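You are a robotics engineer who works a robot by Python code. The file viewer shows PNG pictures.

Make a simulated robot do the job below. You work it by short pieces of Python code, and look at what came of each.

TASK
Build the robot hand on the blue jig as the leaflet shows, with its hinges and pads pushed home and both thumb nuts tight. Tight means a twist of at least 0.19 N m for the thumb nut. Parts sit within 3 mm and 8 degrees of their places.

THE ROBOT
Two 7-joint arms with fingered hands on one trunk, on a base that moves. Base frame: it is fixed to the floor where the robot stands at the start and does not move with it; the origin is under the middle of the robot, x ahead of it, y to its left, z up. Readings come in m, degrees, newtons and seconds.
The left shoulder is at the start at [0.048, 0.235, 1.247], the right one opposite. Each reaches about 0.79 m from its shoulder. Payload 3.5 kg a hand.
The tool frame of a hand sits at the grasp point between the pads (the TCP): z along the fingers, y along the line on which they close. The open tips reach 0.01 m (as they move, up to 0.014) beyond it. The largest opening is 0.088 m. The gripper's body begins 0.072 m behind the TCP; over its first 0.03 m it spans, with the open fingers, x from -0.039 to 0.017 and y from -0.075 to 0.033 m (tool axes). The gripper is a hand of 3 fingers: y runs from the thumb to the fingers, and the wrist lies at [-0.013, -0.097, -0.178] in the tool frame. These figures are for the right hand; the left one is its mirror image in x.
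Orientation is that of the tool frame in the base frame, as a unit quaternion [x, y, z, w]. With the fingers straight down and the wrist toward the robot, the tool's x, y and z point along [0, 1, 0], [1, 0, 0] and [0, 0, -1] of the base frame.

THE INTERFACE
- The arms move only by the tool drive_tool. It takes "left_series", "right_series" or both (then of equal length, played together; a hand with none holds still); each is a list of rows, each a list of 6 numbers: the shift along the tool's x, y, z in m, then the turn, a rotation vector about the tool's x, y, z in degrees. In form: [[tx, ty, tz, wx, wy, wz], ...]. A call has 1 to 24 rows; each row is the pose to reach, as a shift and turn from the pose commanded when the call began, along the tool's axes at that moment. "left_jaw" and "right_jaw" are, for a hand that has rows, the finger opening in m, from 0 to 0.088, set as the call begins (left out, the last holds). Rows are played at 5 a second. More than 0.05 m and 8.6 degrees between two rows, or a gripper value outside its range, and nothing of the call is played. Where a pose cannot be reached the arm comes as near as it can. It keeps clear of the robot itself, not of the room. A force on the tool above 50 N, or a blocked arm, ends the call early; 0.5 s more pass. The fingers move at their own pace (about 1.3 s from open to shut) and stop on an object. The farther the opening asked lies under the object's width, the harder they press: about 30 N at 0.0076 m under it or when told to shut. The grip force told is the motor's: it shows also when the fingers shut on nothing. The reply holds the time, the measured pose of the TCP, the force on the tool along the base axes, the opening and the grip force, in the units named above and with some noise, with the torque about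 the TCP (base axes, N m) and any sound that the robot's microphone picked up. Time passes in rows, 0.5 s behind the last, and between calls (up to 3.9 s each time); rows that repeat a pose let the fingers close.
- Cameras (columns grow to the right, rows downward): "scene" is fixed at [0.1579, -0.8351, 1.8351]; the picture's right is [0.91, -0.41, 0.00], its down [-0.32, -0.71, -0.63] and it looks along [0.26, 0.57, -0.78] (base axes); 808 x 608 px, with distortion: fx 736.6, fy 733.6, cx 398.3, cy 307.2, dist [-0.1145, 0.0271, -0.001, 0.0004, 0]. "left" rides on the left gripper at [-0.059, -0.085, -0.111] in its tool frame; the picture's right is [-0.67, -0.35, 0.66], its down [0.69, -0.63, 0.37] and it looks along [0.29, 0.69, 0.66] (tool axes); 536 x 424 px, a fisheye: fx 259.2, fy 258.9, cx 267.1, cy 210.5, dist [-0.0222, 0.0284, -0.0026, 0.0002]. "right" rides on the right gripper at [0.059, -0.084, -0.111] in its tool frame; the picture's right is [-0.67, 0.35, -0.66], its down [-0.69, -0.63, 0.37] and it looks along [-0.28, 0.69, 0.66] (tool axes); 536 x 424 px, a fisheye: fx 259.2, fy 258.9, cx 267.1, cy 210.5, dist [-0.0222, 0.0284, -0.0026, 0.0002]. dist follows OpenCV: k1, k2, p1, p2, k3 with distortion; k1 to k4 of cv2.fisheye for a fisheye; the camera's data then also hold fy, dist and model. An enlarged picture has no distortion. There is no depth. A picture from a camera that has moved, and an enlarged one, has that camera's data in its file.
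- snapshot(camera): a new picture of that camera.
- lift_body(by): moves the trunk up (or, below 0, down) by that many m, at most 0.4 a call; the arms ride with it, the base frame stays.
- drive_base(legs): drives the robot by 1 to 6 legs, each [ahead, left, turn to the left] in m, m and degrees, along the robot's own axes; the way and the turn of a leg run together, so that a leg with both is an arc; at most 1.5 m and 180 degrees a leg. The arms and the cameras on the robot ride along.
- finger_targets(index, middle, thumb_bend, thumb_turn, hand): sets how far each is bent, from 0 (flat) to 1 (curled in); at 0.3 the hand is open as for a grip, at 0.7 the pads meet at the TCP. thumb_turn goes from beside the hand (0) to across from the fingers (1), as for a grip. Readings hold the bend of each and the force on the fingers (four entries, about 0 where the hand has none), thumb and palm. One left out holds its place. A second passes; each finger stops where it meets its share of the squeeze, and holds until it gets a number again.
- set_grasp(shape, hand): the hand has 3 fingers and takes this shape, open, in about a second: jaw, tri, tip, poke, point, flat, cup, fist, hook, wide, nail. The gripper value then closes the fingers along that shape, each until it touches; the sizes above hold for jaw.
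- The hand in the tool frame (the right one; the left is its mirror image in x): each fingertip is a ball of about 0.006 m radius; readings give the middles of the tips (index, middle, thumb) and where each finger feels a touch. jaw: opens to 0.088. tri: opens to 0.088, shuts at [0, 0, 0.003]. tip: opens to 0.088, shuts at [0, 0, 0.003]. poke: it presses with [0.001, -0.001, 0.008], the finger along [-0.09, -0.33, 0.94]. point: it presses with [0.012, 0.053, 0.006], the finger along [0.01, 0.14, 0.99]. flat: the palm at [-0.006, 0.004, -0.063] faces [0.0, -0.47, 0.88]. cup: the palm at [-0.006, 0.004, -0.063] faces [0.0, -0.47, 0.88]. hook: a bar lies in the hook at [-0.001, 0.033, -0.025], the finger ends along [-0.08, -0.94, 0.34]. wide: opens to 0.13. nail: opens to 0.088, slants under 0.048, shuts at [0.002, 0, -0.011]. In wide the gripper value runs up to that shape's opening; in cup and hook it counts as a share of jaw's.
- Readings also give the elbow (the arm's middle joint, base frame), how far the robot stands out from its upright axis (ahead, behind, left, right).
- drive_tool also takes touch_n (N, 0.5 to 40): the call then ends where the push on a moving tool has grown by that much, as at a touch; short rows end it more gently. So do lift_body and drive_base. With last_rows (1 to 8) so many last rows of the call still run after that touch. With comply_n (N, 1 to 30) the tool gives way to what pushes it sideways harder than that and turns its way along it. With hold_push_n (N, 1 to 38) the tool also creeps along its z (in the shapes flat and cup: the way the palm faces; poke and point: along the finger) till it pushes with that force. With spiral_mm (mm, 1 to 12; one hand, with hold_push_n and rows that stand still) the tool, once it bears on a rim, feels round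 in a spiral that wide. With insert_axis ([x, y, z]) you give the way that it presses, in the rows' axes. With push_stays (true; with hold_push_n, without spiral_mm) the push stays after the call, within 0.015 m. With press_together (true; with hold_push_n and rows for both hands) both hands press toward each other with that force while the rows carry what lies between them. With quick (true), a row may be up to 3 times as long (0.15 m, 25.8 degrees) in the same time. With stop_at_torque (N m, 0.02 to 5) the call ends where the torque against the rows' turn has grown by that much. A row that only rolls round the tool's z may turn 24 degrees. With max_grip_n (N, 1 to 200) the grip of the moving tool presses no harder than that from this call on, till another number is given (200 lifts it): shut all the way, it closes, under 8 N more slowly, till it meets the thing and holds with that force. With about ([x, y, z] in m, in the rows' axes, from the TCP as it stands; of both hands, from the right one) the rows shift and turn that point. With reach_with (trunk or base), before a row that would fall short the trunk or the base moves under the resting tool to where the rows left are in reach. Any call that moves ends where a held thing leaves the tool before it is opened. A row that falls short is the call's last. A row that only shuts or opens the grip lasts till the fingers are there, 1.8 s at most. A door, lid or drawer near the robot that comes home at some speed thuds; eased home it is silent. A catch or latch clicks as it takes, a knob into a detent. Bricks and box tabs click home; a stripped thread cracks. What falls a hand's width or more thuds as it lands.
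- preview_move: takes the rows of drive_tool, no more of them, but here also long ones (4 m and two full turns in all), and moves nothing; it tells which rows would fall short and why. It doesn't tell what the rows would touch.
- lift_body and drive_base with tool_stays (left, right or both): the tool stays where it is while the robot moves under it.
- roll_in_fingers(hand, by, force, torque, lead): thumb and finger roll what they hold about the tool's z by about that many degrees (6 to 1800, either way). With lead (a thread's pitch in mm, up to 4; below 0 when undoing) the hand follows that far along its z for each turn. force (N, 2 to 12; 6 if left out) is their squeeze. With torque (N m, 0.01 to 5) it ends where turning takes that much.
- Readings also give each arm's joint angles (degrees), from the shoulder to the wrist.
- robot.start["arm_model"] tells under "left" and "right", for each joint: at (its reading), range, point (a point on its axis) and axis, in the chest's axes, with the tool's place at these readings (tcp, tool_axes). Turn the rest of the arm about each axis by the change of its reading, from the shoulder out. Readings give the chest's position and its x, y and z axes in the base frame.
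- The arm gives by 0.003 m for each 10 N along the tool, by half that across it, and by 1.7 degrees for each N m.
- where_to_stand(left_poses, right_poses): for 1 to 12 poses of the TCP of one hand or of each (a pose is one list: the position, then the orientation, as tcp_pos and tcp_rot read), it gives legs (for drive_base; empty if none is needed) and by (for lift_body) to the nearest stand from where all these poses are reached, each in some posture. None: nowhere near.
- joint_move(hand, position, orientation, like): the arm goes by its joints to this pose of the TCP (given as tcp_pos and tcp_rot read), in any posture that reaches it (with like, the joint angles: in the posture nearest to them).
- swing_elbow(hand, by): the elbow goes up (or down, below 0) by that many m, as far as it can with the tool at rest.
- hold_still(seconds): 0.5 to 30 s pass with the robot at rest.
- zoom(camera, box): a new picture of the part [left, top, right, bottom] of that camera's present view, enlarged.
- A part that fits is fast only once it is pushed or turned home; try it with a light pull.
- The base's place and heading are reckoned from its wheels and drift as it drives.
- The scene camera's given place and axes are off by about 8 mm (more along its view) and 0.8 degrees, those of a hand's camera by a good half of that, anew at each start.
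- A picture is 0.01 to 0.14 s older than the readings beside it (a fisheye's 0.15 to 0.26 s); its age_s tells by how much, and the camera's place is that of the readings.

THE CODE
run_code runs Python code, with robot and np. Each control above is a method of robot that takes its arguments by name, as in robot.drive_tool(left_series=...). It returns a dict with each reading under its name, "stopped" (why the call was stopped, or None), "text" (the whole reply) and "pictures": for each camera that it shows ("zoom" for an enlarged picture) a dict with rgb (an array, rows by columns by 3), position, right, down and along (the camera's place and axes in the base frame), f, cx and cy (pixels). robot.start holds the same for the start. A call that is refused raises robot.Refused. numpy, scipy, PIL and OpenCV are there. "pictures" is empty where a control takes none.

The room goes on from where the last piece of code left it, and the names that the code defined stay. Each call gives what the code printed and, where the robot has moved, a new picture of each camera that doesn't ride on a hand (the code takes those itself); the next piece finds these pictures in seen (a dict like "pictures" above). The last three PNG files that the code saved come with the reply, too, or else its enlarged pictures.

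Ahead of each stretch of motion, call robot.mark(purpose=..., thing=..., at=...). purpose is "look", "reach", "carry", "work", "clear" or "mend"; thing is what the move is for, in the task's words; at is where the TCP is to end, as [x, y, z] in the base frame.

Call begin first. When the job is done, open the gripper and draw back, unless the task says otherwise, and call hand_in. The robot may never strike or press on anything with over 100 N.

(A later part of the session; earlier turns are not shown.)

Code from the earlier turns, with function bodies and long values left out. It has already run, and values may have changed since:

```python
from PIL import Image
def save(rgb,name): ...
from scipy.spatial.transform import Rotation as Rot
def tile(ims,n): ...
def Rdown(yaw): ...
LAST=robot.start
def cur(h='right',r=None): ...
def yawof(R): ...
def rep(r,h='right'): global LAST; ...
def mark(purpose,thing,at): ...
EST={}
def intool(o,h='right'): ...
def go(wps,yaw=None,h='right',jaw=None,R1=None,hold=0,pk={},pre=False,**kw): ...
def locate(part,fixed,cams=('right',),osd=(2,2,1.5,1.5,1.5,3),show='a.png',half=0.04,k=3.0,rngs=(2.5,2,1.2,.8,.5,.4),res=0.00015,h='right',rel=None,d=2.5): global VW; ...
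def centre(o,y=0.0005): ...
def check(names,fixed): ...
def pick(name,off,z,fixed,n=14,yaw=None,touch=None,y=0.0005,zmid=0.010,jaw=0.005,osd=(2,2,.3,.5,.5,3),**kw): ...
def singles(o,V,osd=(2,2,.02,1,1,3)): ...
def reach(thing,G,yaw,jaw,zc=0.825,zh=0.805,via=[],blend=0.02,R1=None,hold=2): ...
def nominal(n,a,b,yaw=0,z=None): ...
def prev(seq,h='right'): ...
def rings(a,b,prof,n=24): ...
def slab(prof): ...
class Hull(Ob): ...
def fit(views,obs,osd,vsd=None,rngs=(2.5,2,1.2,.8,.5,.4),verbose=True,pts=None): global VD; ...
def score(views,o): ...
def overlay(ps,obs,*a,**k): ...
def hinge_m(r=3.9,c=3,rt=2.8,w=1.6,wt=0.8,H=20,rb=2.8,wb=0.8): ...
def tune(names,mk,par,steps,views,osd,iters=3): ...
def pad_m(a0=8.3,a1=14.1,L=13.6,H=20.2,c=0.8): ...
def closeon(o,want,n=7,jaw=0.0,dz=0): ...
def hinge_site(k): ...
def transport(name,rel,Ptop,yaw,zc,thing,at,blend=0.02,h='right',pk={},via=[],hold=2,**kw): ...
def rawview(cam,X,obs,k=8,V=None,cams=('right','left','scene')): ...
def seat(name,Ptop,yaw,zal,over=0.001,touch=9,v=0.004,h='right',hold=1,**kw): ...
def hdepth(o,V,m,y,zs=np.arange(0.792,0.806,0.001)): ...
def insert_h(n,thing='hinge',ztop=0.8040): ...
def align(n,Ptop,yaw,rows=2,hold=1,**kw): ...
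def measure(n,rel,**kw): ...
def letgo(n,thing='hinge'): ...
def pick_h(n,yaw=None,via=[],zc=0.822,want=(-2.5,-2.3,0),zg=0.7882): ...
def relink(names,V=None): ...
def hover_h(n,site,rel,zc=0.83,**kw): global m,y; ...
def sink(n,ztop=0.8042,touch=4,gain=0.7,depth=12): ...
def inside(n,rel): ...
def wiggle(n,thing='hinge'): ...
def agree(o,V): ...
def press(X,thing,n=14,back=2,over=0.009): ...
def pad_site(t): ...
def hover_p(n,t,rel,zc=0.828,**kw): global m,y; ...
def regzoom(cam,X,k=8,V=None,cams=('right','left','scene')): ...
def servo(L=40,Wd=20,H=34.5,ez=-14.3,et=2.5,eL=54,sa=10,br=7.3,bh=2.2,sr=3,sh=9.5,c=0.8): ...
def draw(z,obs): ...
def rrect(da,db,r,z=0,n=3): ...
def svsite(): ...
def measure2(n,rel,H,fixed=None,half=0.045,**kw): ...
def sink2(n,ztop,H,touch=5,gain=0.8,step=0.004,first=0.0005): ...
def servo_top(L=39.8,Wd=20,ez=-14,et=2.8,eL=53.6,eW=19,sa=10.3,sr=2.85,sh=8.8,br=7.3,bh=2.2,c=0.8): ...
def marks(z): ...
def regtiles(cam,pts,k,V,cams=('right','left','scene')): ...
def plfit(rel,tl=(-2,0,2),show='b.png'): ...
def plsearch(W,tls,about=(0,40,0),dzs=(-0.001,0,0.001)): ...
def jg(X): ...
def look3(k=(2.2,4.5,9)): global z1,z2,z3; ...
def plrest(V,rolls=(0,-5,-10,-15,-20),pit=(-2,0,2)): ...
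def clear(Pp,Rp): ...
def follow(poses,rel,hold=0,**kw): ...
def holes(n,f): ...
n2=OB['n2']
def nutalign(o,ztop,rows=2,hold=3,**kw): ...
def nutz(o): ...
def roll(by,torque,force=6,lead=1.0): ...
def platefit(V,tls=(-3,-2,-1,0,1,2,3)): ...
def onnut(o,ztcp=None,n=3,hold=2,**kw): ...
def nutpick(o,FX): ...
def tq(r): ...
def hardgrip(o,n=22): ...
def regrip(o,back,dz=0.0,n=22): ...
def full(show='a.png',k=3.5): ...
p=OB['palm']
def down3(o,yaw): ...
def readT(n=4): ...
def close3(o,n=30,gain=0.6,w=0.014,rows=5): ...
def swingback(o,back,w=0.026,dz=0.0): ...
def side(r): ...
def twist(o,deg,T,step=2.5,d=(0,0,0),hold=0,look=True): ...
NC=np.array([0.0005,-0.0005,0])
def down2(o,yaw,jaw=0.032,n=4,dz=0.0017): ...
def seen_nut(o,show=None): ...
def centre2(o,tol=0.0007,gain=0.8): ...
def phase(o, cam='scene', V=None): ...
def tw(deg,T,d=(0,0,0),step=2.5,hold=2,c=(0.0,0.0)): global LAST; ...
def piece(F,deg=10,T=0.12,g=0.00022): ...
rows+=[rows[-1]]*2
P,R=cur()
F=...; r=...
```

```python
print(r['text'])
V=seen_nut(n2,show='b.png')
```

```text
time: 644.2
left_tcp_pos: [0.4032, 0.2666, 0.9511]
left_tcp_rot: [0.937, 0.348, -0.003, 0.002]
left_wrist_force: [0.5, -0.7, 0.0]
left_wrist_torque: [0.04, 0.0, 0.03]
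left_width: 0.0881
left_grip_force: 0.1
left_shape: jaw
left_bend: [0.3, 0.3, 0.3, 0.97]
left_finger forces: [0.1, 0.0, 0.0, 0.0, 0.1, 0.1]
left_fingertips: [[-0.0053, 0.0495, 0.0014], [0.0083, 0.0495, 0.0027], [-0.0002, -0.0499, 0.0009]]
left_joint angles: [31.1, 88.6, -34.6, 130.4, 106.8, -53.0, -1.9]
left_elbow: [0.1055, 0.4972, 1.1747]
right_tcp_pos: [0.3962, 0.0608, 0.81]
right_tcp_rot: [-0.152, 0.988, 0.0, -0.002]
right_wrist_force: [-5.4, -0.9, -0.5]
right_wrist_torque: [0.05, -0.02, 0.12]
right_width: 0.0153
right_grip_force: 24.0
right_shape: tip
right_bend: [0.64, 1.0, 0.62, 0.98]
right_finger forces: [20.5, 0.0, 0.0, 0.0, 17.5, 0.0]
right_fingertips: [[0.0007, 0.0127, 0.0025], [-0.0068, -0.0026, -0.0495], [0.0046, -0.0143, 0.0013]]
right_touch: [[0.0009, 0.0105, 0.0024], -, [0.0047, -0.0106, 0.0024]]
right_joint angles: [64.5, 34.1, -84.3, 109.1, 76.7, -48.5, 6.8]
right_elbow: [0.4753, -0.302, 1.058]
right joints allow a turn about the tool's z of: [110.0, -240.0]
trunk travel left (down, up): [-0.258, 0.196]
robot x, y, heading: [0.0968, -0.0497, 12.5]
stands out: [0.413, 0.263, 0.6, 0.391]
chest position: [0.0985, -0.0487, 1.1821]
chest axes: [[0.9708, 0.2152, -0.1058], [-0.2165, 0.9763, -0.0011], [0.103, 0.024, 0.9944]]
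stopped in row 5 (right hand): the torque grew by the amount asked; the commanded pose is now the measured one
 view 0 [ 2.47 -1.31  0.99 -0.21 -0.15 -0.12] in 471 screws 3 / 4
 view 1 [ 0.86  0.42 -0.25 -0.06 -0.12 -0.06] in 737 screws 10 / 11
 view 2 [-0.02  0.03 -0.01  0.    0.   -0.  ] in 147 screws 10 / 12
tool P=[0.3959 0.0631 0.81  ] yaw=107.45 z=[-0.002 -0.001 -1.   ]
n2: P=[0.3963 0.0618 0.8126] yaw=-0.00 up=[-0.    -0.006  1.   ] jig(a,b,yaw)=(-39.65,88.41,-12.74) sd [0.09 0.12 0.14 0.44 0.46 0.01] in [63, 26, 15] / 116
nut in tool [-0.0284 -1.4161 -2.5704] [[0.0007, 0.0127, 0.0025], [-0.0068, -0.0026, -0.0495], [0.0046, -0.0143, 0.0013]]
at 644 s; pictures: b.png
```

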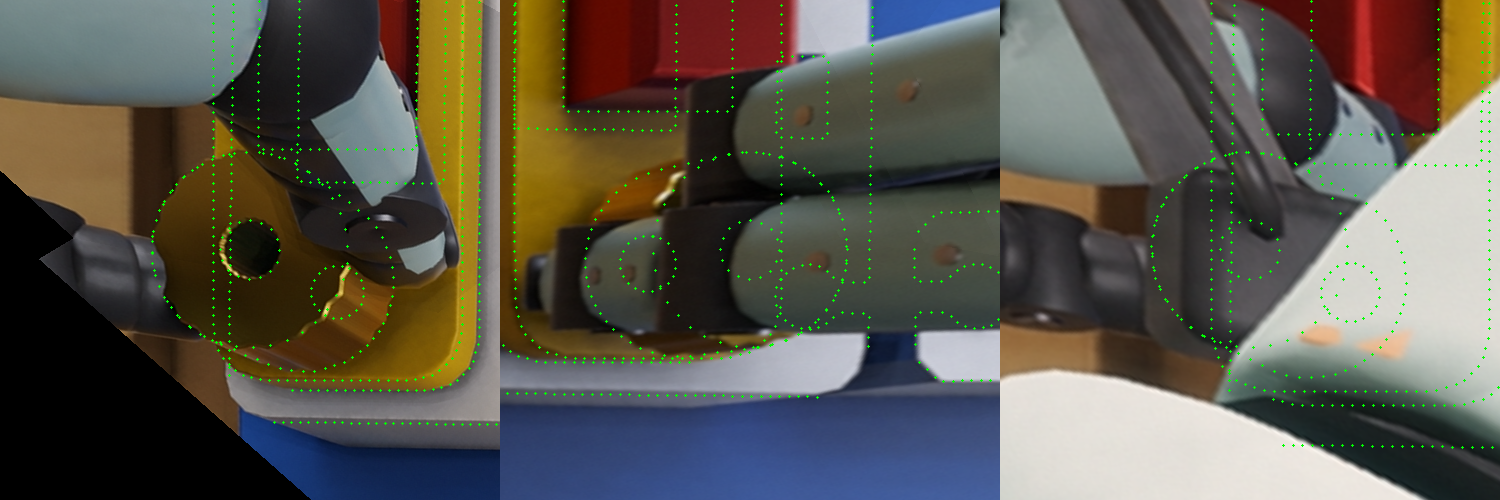

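```python
mark('mend','near thumb nut',[0.3963,0.061,0.8105])
r=rep(robot.drive_tool(right_series=[[0.]*6]*3,right_jaw=0.030)); EST['right']=None; print(r['right_fingertips'],r['right_finger forces'])
V=seen_nut(n2,show='b.png')
```

```text
t=646.6 P=[0.3849 0.0705 0.818 ] yaw=107.46 z=[-0.015  0.006 -1.   ] F=[-22.3, 23.9, 14.7] T=[-0.07, 0.02, -0.16] w=0.0339 g=0.0 q=[64.9, 33.6, -83.9, 109.8, 77.0, -48.6, 8.0] stop=None
  > right joints allow a turn about the tool's z of: [110.0, -240.0]
[[-0.0002, 0.0208, 0.0023], [-0.0081, -0.0042, -0.0394], [0.0052, -0.0059, -0.0008]] [0.0, 0.0, 0.0, 0.0, 35.7, 0.0]
 view 0 [-2.36  1.81 -1.39 -0.17 -0.33 -0.54] in 292 screws 2 / 4
 view 1 [-0.28  1.88  0.24 -0.1  -0.02 -0.01] in 416 screws 9 / 11
 view 2 [ 0.01  0.07 -0.08  0.    0.   -0.01] in 130 screws 10 / 12
tool P=[0.3832 0.0741 0.8165] yaw=106.94 z=[-0.009  0.003 -1.   ]
n2: P=[0.3981 0.0605 0.8128] yaw=-0.00 up=[-0.002 -0.006  1.   ] jig(a,b,yaw)=(-38.25,86.77,-12.74) sd [0.11 0.13 0.17 0.48 0.48 0.01] in [35, 12, 25] / 116
nut in tool [-10.3344 -17.3437   3.5782] [[-0.0002, 0.0208, 0.0023], [-0.0081, -0.0042, -0.0394], [0.0052, -0.0059, -0.0008]]
at 647 s; pictures: scene, b.png
```

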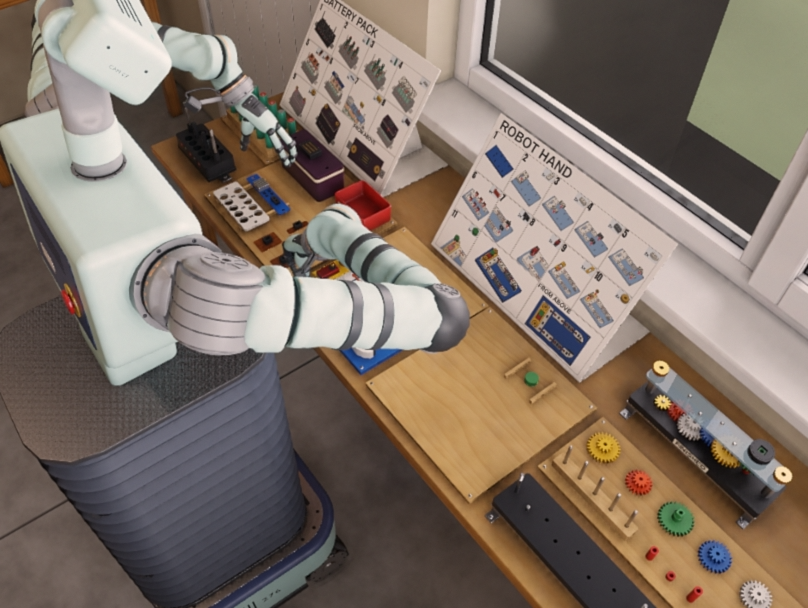

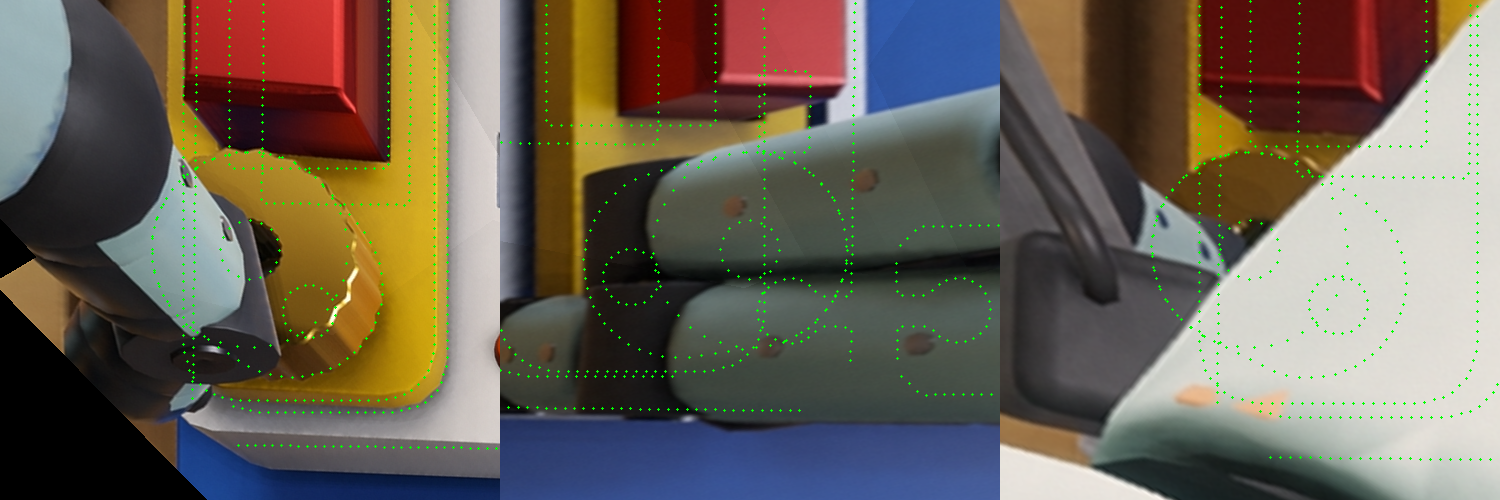

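```python
print(r['text'])
for c in ['right','left']:
    s=robot.snapshot(camera=c)['pictures'][c]; Image.fromarray(s['rgb']).resize((1072,848)).save(c+'.png')
```

```text
time: 646.6
left_tcp_pos: [0.3992, 0.2686, 0.9515]
left_tcp_rot: [0.937, 0.349, -0.002, 0.003]
left_wrist_force: [-0.9, 0.4, 0.0]
left_mean force: [0.22, 0.09, 0.01]
left_wrist_torque: [0.01, 0.02, -0.04]
left_width: 0.0881
left_grip_force: 0.0
left_shape: jaw
left_bend: [0.3, 0.3, 0.3, 0.97]
left_finger forces: [0.0, 0.1, 0.0, 0.0, 0.1, 0.0]
left_fingertips: [[-0.0053, 0.0495, 0.0014], [0.0083, 0.0495, 0.0027], [-0.0002, -0.0499, 0.0009]]
left_joint angles: [31.8, 87.9, -35.1, 130.3, 106.4, -53.8, -0.9]
left_elbow: [0.1092, 0.5002, 1.177]
right_tcp_pos: [0.387, 0.07, 0.818]
right_tcp_rot: [-0.151, 0.988, 0.004, -0.007]
right_wrist_force: [-22.3, 23.9, 14.7]
right_mean force: [-13.07, 15.73, 7.43]
right_wrist_torque: [-0.07, 0.02, -0.16]
right_width: 0.0339
right_grip_force: 0.0
right_shape: tip
right_bend: [0.56, 0.93, 0.43, 0.99]
right_finger forces: [0.0, 0.0, 0.0, 0.0, 35.7, 0.0]
right_fingertips: [[-0.0002, 0.0208, 0.0023], [-0.0081, -0.0042, -0.0394], [0.0052, -0.0059, -0.0008]]
right_touch: [-, -, [0.0007, -0.0097, 0.0037]]
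right_joint angles: [64.9, 33.6, -83.9, 109.8, 77.0, -48.6, 8.0]
right_elbow: [0.4783, -0.3039, 1.0624]
right joints allow a turn about the tool's z of: [110.0, -240.0]
trunk travel left (down, up): [-0.258, 0.196]
robot x, y, heading: [0.0966, -0.0495, 12.5]
stands out: [0.411, 0.263, 0.604, 0.383]
chest position: [0.0937, -0.0438, 1.1825]
chest axes: [[0.9713, 0.2151, -0.1014], [-0.2168, 0.9762, -0.006], [0.0977, 0.0278, 0.9948]]
at 647 s; pictures: right.png, left.png
```

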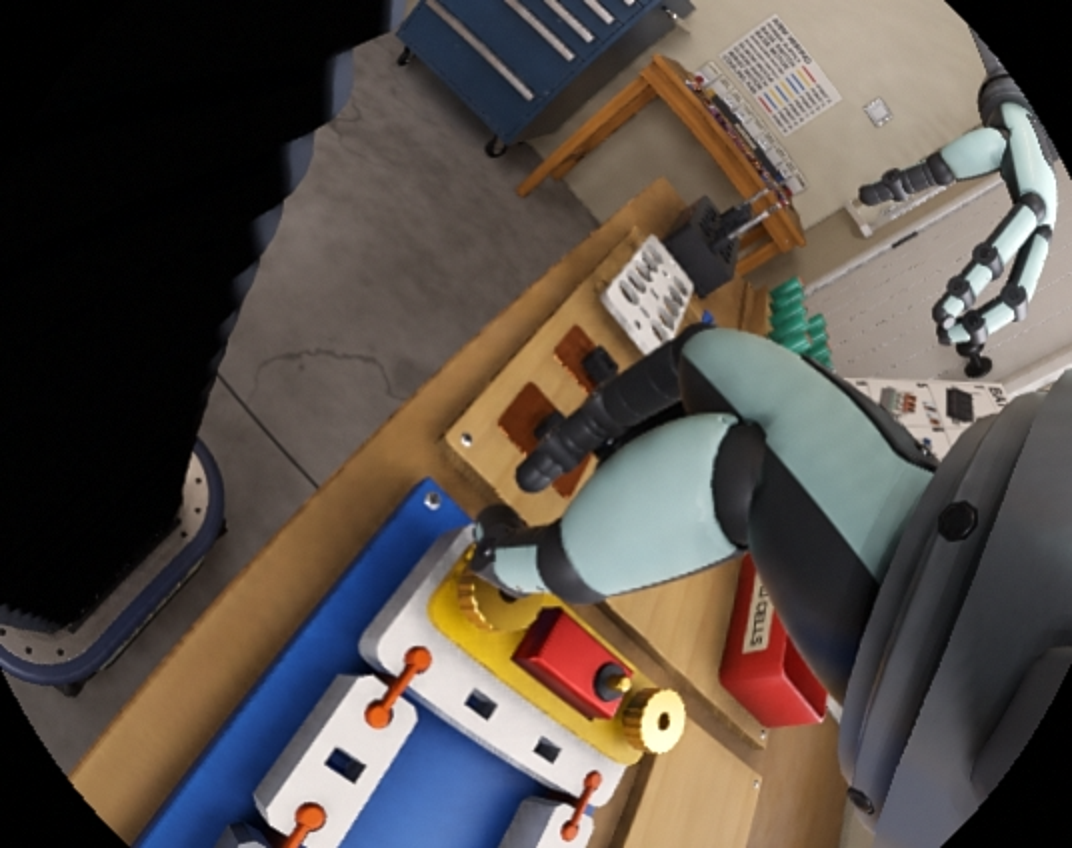

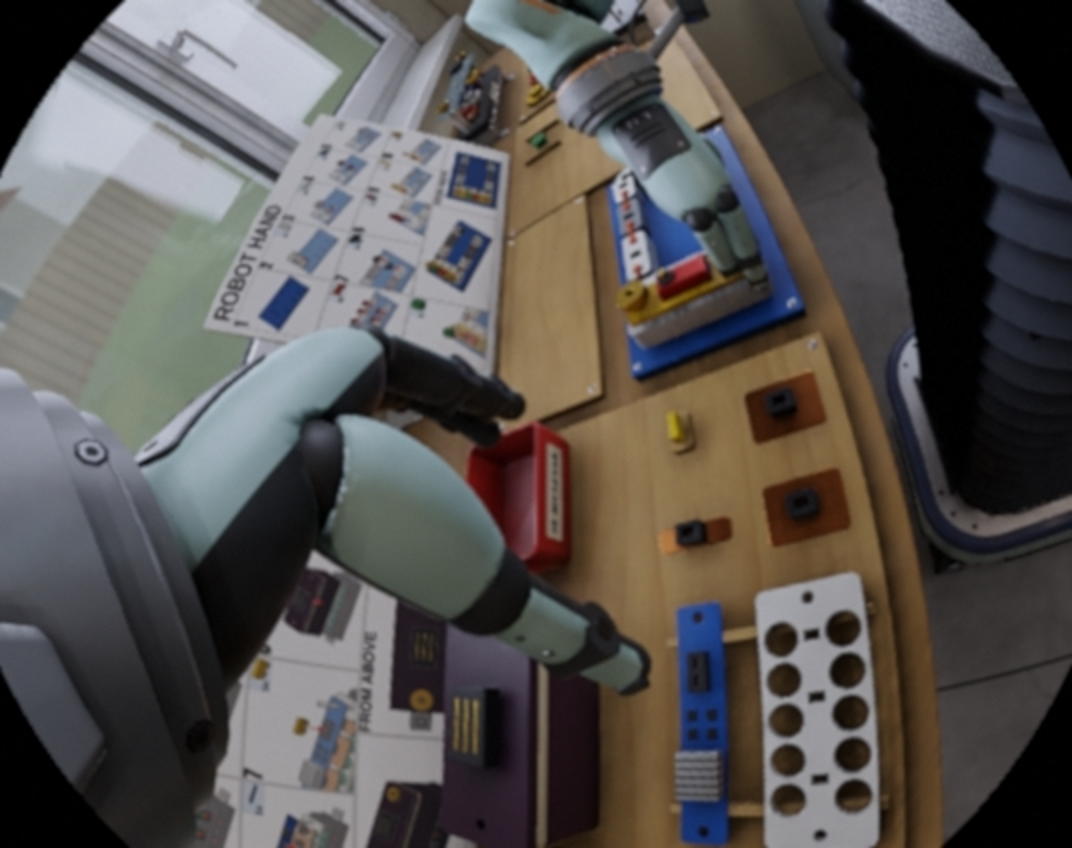

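```python
Pc=np.array([0.3962,0.0608,0.81]); Rc=Rot.from_quat([-0.152,0.988,0.0,-0.002]).as_matrix()
D=np.array([-0.013,0.0135,0.020]); mark('mend','near thumb nut',Pc+D)
rows=[list(map(float,Rc.T@(D*np.array([u,u,w]))))+[0,0,0] for u,w in [(0.2,0.1),(0.45,0.25),(0.7,0.42),(0.9,0.62),(1,0.85),(1,1),(1,1),(1,1)]]
r=rep(robot.drive_tool(right_series=rows,right_jaw=0.006)); EST['right']=None; print(r['right_fingertips'],r['right_finger forces'],r.get('sound'))
V,W,c=full()
```

```text
t=648.4 P=[0.3826 0.0754 0.8291] yaw=107.00 z=[ 0.    -0.002 -1.   ] F=[0.7, 0.8, 0.5] T=[0.0, 0.01, 0.01] w=0.0047 g=0.0 q=[66.5, 32.2, -83.4, 111.4, 75.2, -51.9, 13.7] stop=None
  > right joints allow a turn about the tool's z of: [110.0, -240.0]
[[0.0007, 0.0091, 0.0036], [-0.0067, -0.0041, -0.04], [-0.0001, -0.0086, 0.0031]] [0.0, 0.1, 0.1, 0.1, 0.0, 0.0] None
 view 0 [ 0.16 -0.48  1.11 -0.16 -0.05 -0.12] in 157 screws 5 / 5
 view 1 [-1.21  0.08  1.05 -0.06 -0.01 -0.04] in 387 screws 10 / 11
 view 2 [-0.01  0.01 -0.02  0.    0.   -0.  ] in 68 screws 10 / 14
tool P=[0.3825 0.0757 0.8298] yaw=106.92 z=[ 0.002 -0.006 -1.   ]
palm: P=[0.4371 0.0624 0.7914] yaw=102.15 up=[ 0.005 -0.005  1.   ] jig(a,b,yaw)=(0.26,80.04,89.42) 519.56375259161
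[array([-57.5, 108.6, 791.8]), array([ 58.5, 107.5, 791.4]), array([-58. ,  52.6, 791.5]), array([ 58. ,  51.5, 791. ])]
at 648 s; pictures: scene, a.png
```

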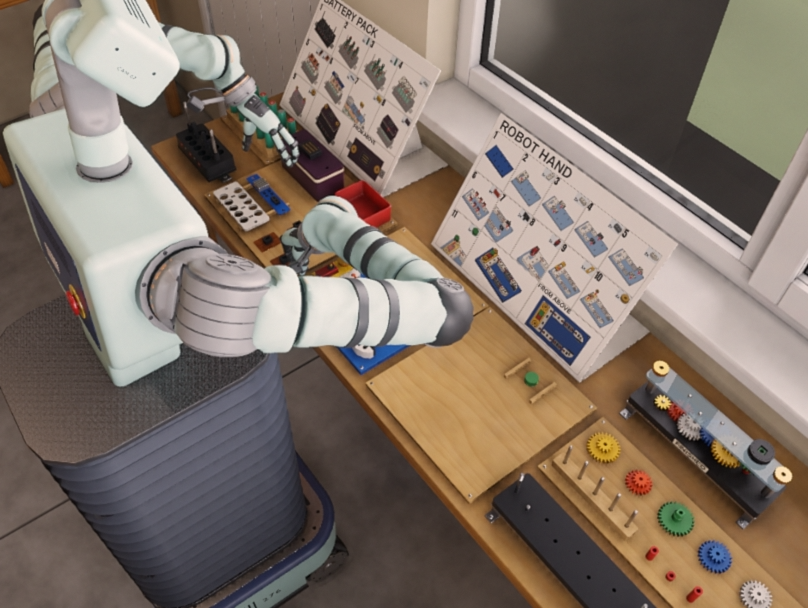

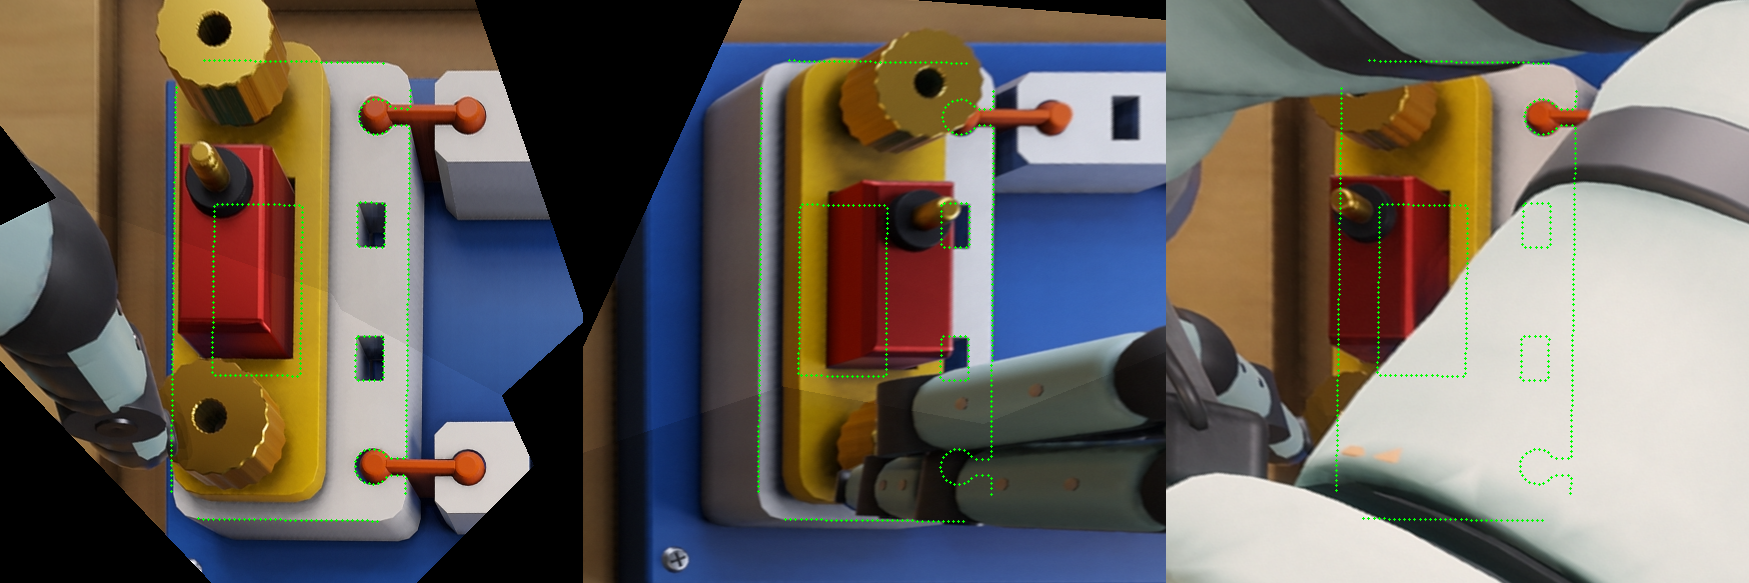

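```python
print(p.P,jg(p.P))
n2.P=np.array([0.3963,0.061,0.8123]); R1=Rdown(126); G=n2.P-R1@NC; G[2]=n2.P[2]+0.013
mark('mend','near thumb nut',G)
r=go([[G[0],G[1],0.830],G],126,jaw=0.033,pk=dict(n=6,blend=0.008),hold=3); V=seen_nut(n2,show='b.png')
```

```text
[0.4371 0.0619 0.791 ] [  0.2  79.5 791. ]
t=650.3 P=[0.3972 0.0625 0.8242] yaw=126.20 z=[-0.002  0.014 -1.   ] F=[-0.7, 0.1, 0.6] T=[0.01, 0.01, 0.03] w=0.0304 g=0.1 q=[69.0, 33.0, -83.9, 103.7, 101.6, -52.0, -24.2] stop=None
  > right joints allow a turn about the tool's z of: [130.0, -220.0]
 view 0 [ 0.28 -1.89  0.54  0.15  0.12  0.02] in 681 screws 3 / 3
 view 1 [-1.   -0.05  1.27 -0.05  0.01 -0.04] in 790 screws 10 / 11
 view 2 [ 0.04  0.07 -0.07  0.    0.   -0.01] in 196 screws 8 / 13
tool P=[0.3966 0.0617 0.8257] yaw=126.27 z=[-0.005  0.017 -1.   ]
n2: P=[0.3964 0.0613 0.8122] yaw=-0.00 up=[-0.003 -0.005  1.   ] jig(a,b,yaw)=(-39.70,87.88,-12.74) sd [0.08 0.09 0.11 0.43 0.45 0.01] in [81, 39, 7] / 116
nut in tool [ 0.4952 -0.4099 13.4342] [[0.0001, 0.0232, 0.004], [-0.0073, -0.003, -0.0399], [-0.0001, -0.0227, 0.0028]]
at 650 s; pictures: scene, b.png
```

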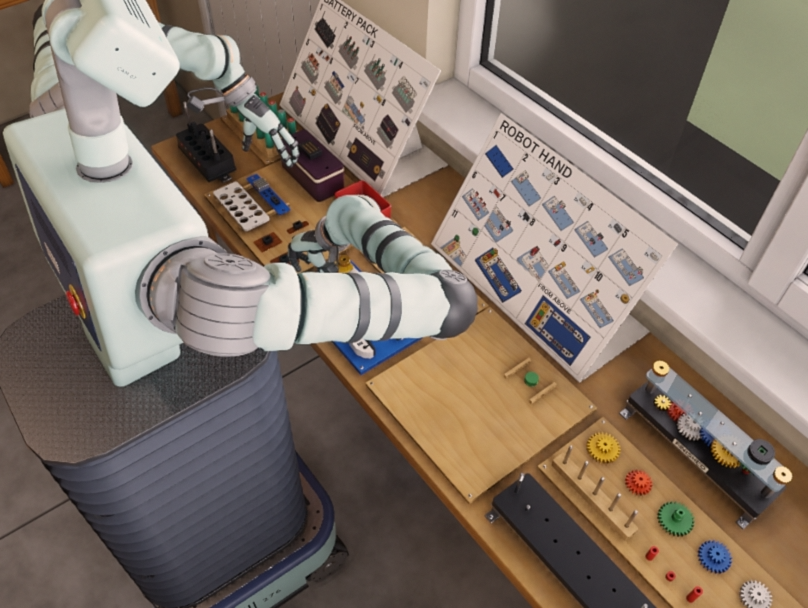

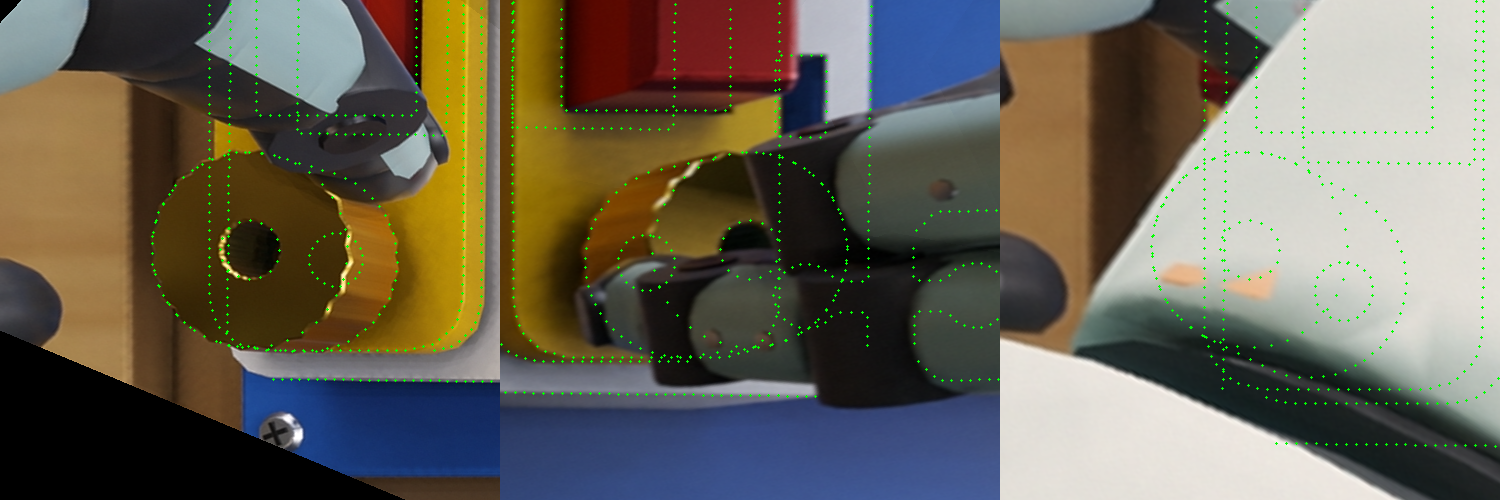

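```python
V=down2(n2,126,jaw=0.033,n=4); save(tile([overlay(v,[n2],n2.P,0.03,n2.P[2],res=0.00012) for v in V],3),'b.png'); PH0=phase(n2,'right',V); save(PH0,'c.png')
```

```text
t=651.8 P=[0.3979 0.0622 0.8117] yaw=125.84 z=[ 0.004 -0.013 -1.   ] F=[-0.1, -0.8, 0.7] T=[0.0, 0.01, -0.03] w=0.0304 g=0.1 q=[68.5, 31.4, -85.1, 101.6, 100.3, -52.2, -23.6] stop=None
  > right joints allow a turn about the tool's z of: [130.0, -220.0]
 view 0 [ 0.56 -2.12  0.65  0.19  0.09 -0.  ] in 576 screws 3 / 3
 view 1 [-0.97  0.12  1.13 -0.06  0.01 -0.04] in 786 screws 10 / 11
 view 2 [ 0.04  0.08 -0.13  0.    0.   -0.01] in 180 screws 10 / 14
tool P=[0.3969 0.0621 0.8108] yaw=125.86 z=[ 0.001 -0.01  -1.   ]
n2: P=[0.3964 0.0614 0.8123] yaw=-0.00 up=[-0.002 -0.006  1.   ] jig(a,b,yaw)=(-39.66,87.96,-12.74) sd [0.08 0.12 0.14 0.45 0.46 0.01] in [83, 20, 9] / 116
nut in tool [ 0.8464 -0.311  -1.4766] [[0.0001, 0.0232, 0.004], [-0.0073, -0.003, -0.0399], [-0.0001, -0.0227, 0.0028]]
at 652 s; pictures: scene, b.png, c.png
```

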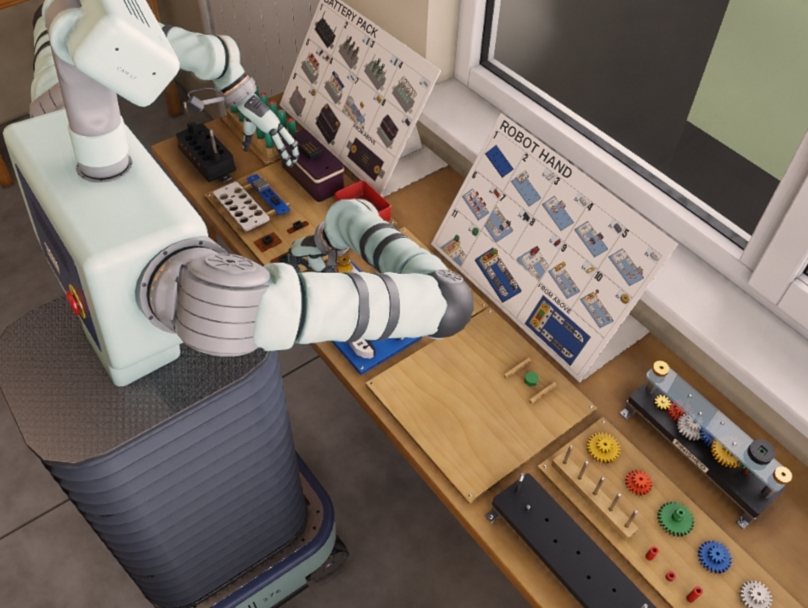

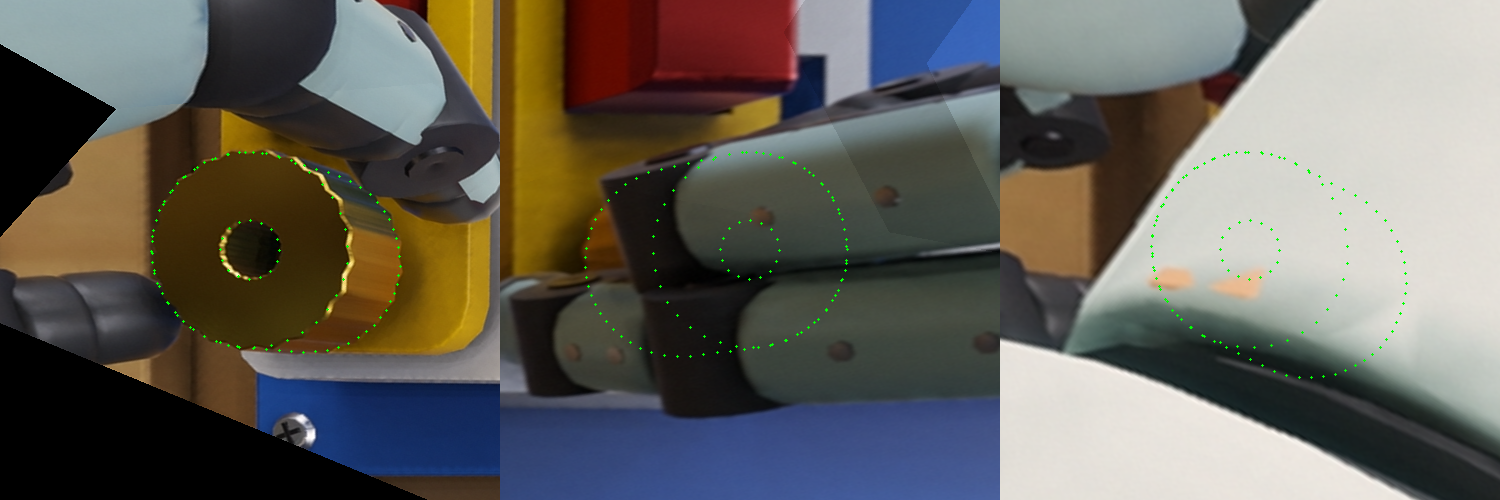

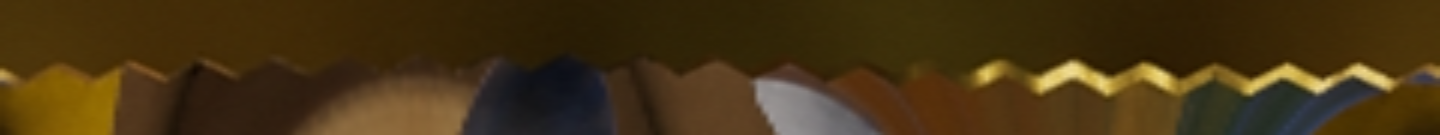

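```python
mark('work','near thumb nut',[0.3969,0.0621,0.8108])
LOG=[]
def st(r):
    global LAST; LAST=r; P,R=cur(); F=R.T@np.array(r.get('right_mean force') or r['right_wrist_force']); tp=r['right_fingertips']
    LOG.append(f"t={r['time']:.1f} yaw={yawof(R):.1f} stop={r['stopped']} Tz={r['right_wrist_torque'][2]} F={F.round(1)} w={r['right_width']} ff={r['right_finger forces']} tips={tp[0]} {tp[2]} touch={r['right_touch']} snd={r.get('sound')}")
    return F,r['right_wrist_torque'][2],tp[2][0],tp[0][1]-tp[2][1],yawof(R)
try:
    r=robot.drive_tool(right_series=[[0.]*6]*5,right_jaw=0.008,max_grip_n=24); F,Tz,tx,gap,yw=st(r)
    ok=np.hypot(F[0],F[1])<3 and gap>0.025 and abs(tx)<0.003
    deg,T=15,0.24; Ts=[]
    while ok:
        d=np.clip(np.array([F[0],F[1],0])*0.00022,-0.001,0.001); d[np.abs(d)<0.00025]=0
        t=r['right_touch']; c=(np.array(t[0])+np.array(t[2]))/2
        rows=[[float(v)*min(1,a/5) for v in d]+[0,0,float(a)] for a in np.arange(2.5,deg+0.01,2.5)]; rows+=[rows[-1]]*1
        r=robot.drive_tool(right_series=rows,stop_at_torque=T,about=[float(c[0]),float(c[1]),0.0]); F,Tz,tx,gap,yw=st(r); Ts.append(Tz)
        if r['stopped'] or Tz>=0.26 or (len(Ts)>1 and np.mean(Ts[-2:])>=0.235) or tx>0.0018 or tx<-0.0065 or np.hypot(F[0],F[1])>4.2 or gap<0.025 or yw<66 or not(r['right_touch'][0] and r['right_touch'][2]): break
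        deg,T=7.5,0.10
    if gap>0.024:
        r=robot.drive_tool(right_series=[[0.]*6]*2,right_jaw=0.033); st(r)
finally:
    EST['right']=None; print('\n'.join(LOG))
V=seen_nut(n2,show='b.png'); PH1=phase(n2,'right',V); save(np.vstack([PH0,PH1]),'c.png')
```

```text
t=653.4 yaw=125.8 stop=None Tz=-0.02 F=[-0.3 -0.   0.1] w=0.0173 ff=[21.0, 0.0, 0.0, 0.1, 21.1, 0.0] tips=[0.0008, 0.0138, 0.0032] [-0.001, -0.0148, 0.0022] touch=[[0.0006, 0.01, 0.0035], None, [0.0005, -0.0103, 0.0022]] snd=None
t=655.3 yaw=111.4 stop=None Tz=0.17 F=[-0.9  0.3 -0.1] w=0.0166 ff=[24.7, 0.0, 0.0, 0.0, 24.4, 0.0] tips=[0.002, 0.0146, 0.0031] [-0.0039, -0.0142, 0.0014] touch=[[0.0012, 0.0118, 0.0029], None, [-0.0025, -0.0111, 0.002]] snd=None
t=656.2 yaw=103.6 stop=None Tz=0.15 F=[-7.8 -0.1  0. ] w=0.0154 ff=[19.2, 0.1, 0.0, 0.0, 22.1, 0.1] tips=[0.0014, 0.0128, 0.003] [-0.0008, -0.0147, 0.0023] touch=[[0.0011, 0.0096, 0.003], None, [0.001, -0.011, 0.0017]] snd=None
Traceback (most recent call last):
  File "code216", line 19, in <module>
    r=robot.drive_tool(right_series=[[0.]*6]*2,right_jaw=0.033); st(r)
                                                                 ~~^^^
  File "code216", line 5, in st
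    LOG.append(f"t={r['time']:.1f} yaw={yawof(R):.1f} stop={r['stopped']} Tz={r['right_wrist_torque'][2]} F={F.round(1)} w={r['right_width']} ff={r['right_finger forces']} tips={tp[0]} {tp[2]} touch={r['right_touch']} snd={r.get('sound')}")
                                                                                                                                                                                                        ~^^^^^^^^^^^^^^^
KeyError: 'right_touch'
at 658 s; pictures: scene
```

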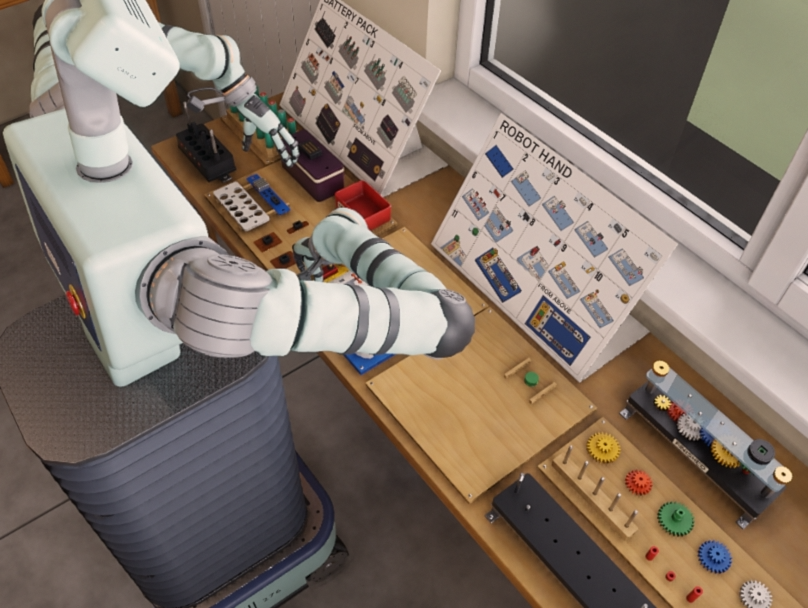

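```python
rep(r); print(r['right_fingertips'],r['right_finger forces'])
V=seen_nut(n2,show='b.png'); PH1=phase(n2,'right',V); save(np.vstack([PH0,PH1]),'c.png')
```

```text
t=658.3 P=[0.3989 0.0619 0.8106] yaw=103.64 z=[ 0.002 -0.014 -1.   ] F=[-0.1, -0.4, -0.2] T=[0.0, 0.0, 0.02] w=0.0348 g=0.0 q=[64.3, 34.2, -83.9, 109.7, 73.0, -49.9, 13.4] stop=None
  > right joints allow a turn about the tool's z of: [110.0, -240.0]
[[-0.0004, 0.0227, 0.0032], [-0.0071, -0.0034, -0.0403], [0.0014, -0.023, 0.0022]] [0.0, 0.0, 0.1, 0.0, 0.1, 0.1]
 view 0 [-0.39 -1.39  0.43 -0.06 -0.03 -0.01] in 448 screws 5 / 5
 view 1 [-0.83  0.04  0.9  -0.08  0.01 -0.05] in 743 screws 9 / 11
 view 2 [-0.01  0.02 -0.01  0.    0.   -0.01] in 153 screws 10 / 11
tool P=[0.3992 0.0626 0.8108] yaw=103.46 z=[ 0.002 -0.013 -1.   ]
n2: P=[0.3955 0.0604 0.8123] yaw=-0.00 up=[-0.001 -0.003  1.   ] jig(a,b,yaw)=(-40.80,87.20,-12.73) sd [0.08 0.1  0.11 0.43 0.44 0.01] in [79, 31, 13] / 116
nut in tool [ 4.1236 -1.3298 -1.5469] [[-0.0004, 0.0227, 0.0032], [-0.0071, -0.0034, -0.0403], [0.0014, -0.023, 0.0022]]
at 658 s; pictures: b.png, c.png
```

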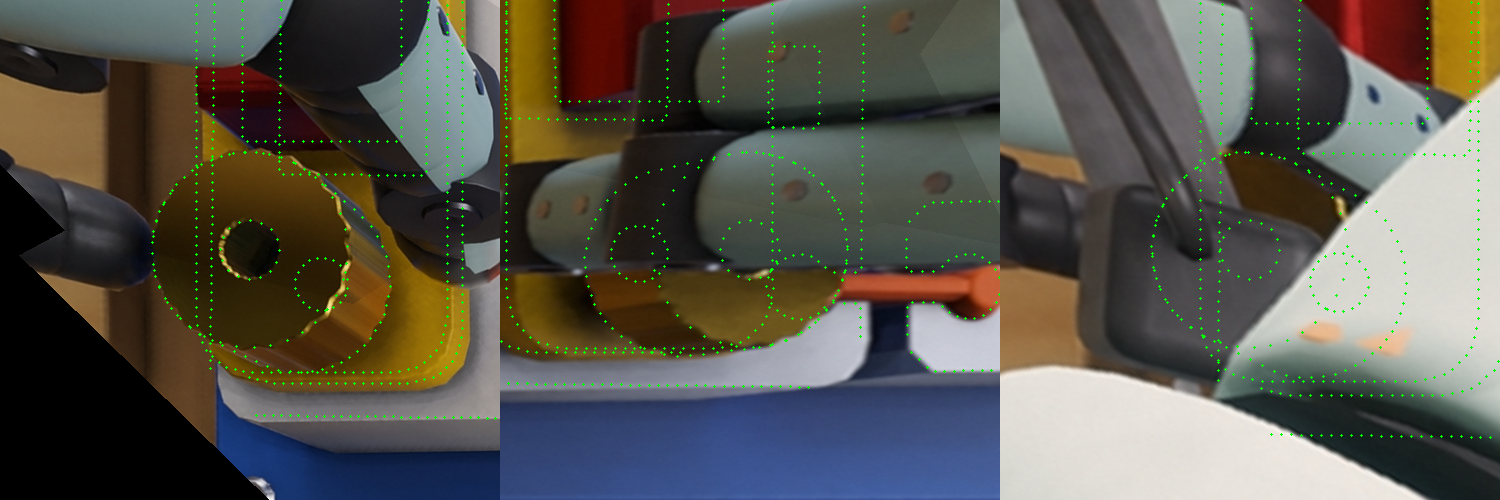

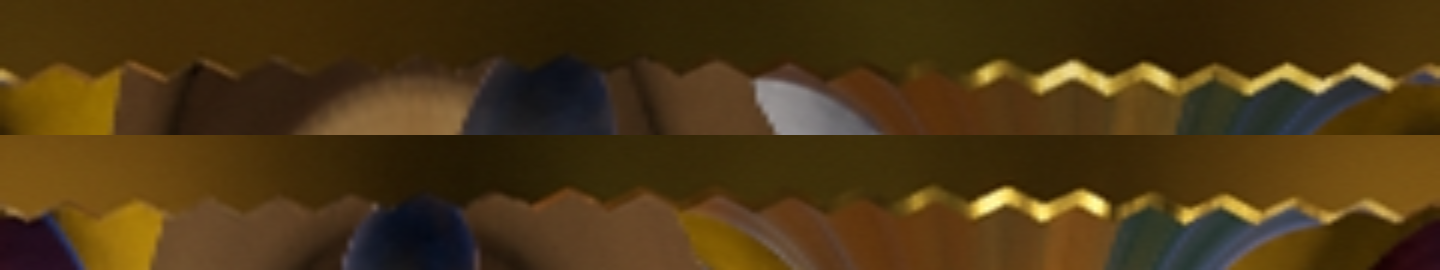

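```python
mark('mend','near thumb nut',[0.3957,0.061,0.8108])
d=(intool(n2)[0]-NC); d[2]=0; row=[float(v) for v in d*0.9]+[0,0,0]; print(row)
r=rep(robot.drive_tool(right_series=[[v*0.6 for v in row]]+[row]*3)); EST['right']=None
V=seen_nut(n2,show='b.png'); PH1=phase(n2,'right',V)
```

```text
[0.0032612506065241064, -0.0007468297464737118, 0.0, 0, 0, 0]
t=659.3 P=[0.3923 0.0612 0.8117] yaw=103.64 z=[ 0.002 -0.014 -1.   ] F=[-0.4, -0.5, 0.4] T=[-0.01, -0.03, -0.01] w=0.0345 g=0.0 q=[63.8, 34.2, -84.0, 110.9, 71.6, -50.6, 15.0] stop=None
  > right joints allow a turn about the tool's z of: [110.0, -250.0]
 view 0 [-0.23 -1.03 -0.32 -0.06 -0.08 -0.11] in 417 screws 5 / 6
 view 1 [-1.1  -0.09  1.11 -0.05 -0.02 -0.04] in 688 screws 10 / 11
 view 2 [ 0.02 -0.04  0.04  0.01  0.01 -0.01] in 125 screws 10 / 13
tool P=[0.393  0.0611 0.8108] yaw=103.49 z=[ 0.002 -0.013 -1.   ]
n2: P=[0.3956 0.0603 0.8124] yaw=-0.00 up=[-0.    -0.003  1.   ] jig(a,b,yaw)=(-40.75,87.07,-12.73) sd [0.08 0.13 0.16 0.43 0.45 0.01] in [89, 21, 20] / 116
nut in tool [-2.266  -1.4081 -1.5947] [[-0.0004, 0.0227, 0.0032], [-0.007, -0.0032, -0.0404], [0.0014, -0.023, 0.0022]]
at 659 s; pictures: scene, b.png
```

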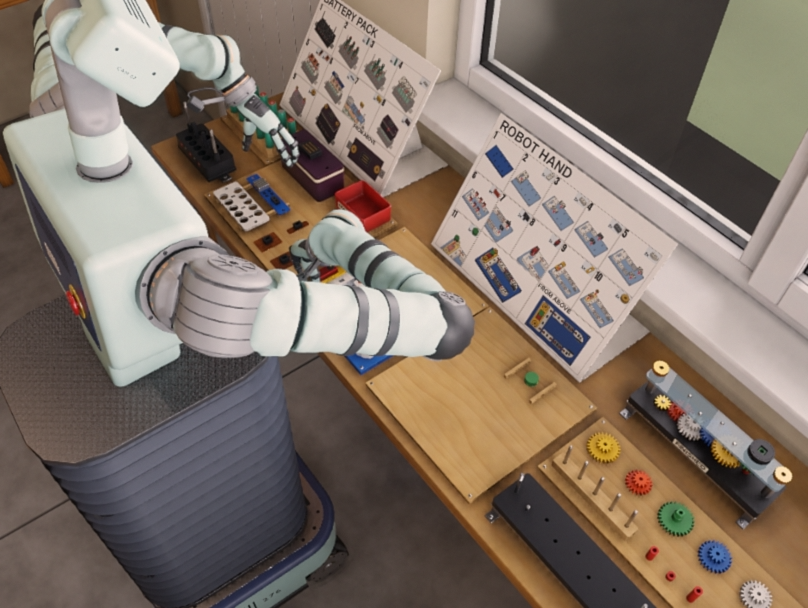

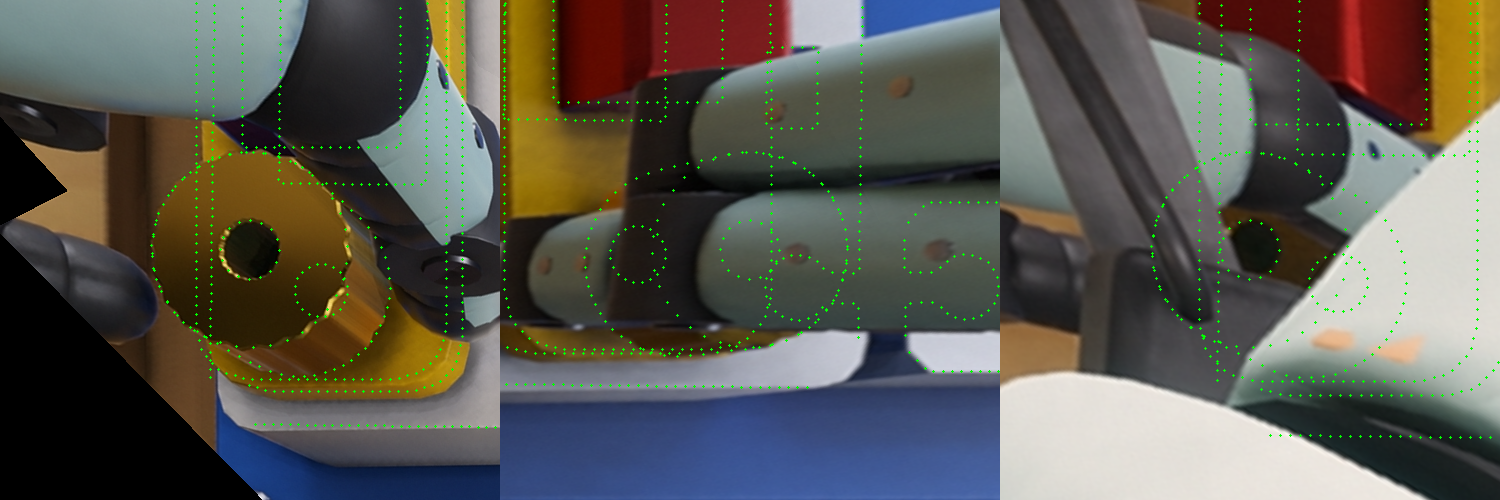

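```python
d=(intool(n2)[0]-NC); d[2]=0; row=[float(v) for v in d*0.8]+[0,0,0]; print(row)
r=rep(robot.drive_tool(right_series=[row]*3)); EST['right']=None
V=seen_nut(n2,show='b.png'); PH1=phase(n2,'right',V)
```

```text
[-0.0022128338085208674, -0.0007264646769985444, 0.0, 0, 0, 0]
t=660.0 P=[0.3963 0.0602 0.8109] yaw=103.64 z=[ 0.002 -0.014 -1.   ] F=[-0.6, -0.4, -0.3] T=[0.03, 0.01, 0.02] w=0.0345 g=0.0 q=[63.9, 34.3, -84.0, 110.4, 72.1, -50.2, 14.3] stop=None
  > right joints allow a turn about the tool's z of: [110.0, -240.0]
 view 0 [-1.55 -1.41  0.43 -0.01 -0.08 -0.08] in 439 screws 5 / 6
 view 1 [-1.02 -0.14  1.16 -0.05 -0.01 -0.04] in 707 screws 10 / 11
 view 2 [-0.02  0.03 -0.03  0.    0.   -0.01] in 136 screws 10 / 12
tool P=[0.3957 0.0611 0.8102] yaw=103.46 z=[ 0.002 -0.013 -1.   ]
n2: P=[0.3955 0.0601 0.8125] yaw=-0.00 up=[ 0.002 -0.002  1.   ] jig(a,b,yaw)=(-40.82,86.94,-12.73) sd [0.08 0.11 0.14 0.43 0.44 0.01] in [86, 28, 16] / 116
nut in tool [ 0.3954 -0.9165 -2.2638] [[-0.0004, 0.0227, 0.0032], [-0.007, -0.0032, -0.0404], [0.0014, -0.023, 0.0022]]
at 660 s; pictures: scene, b.png
```

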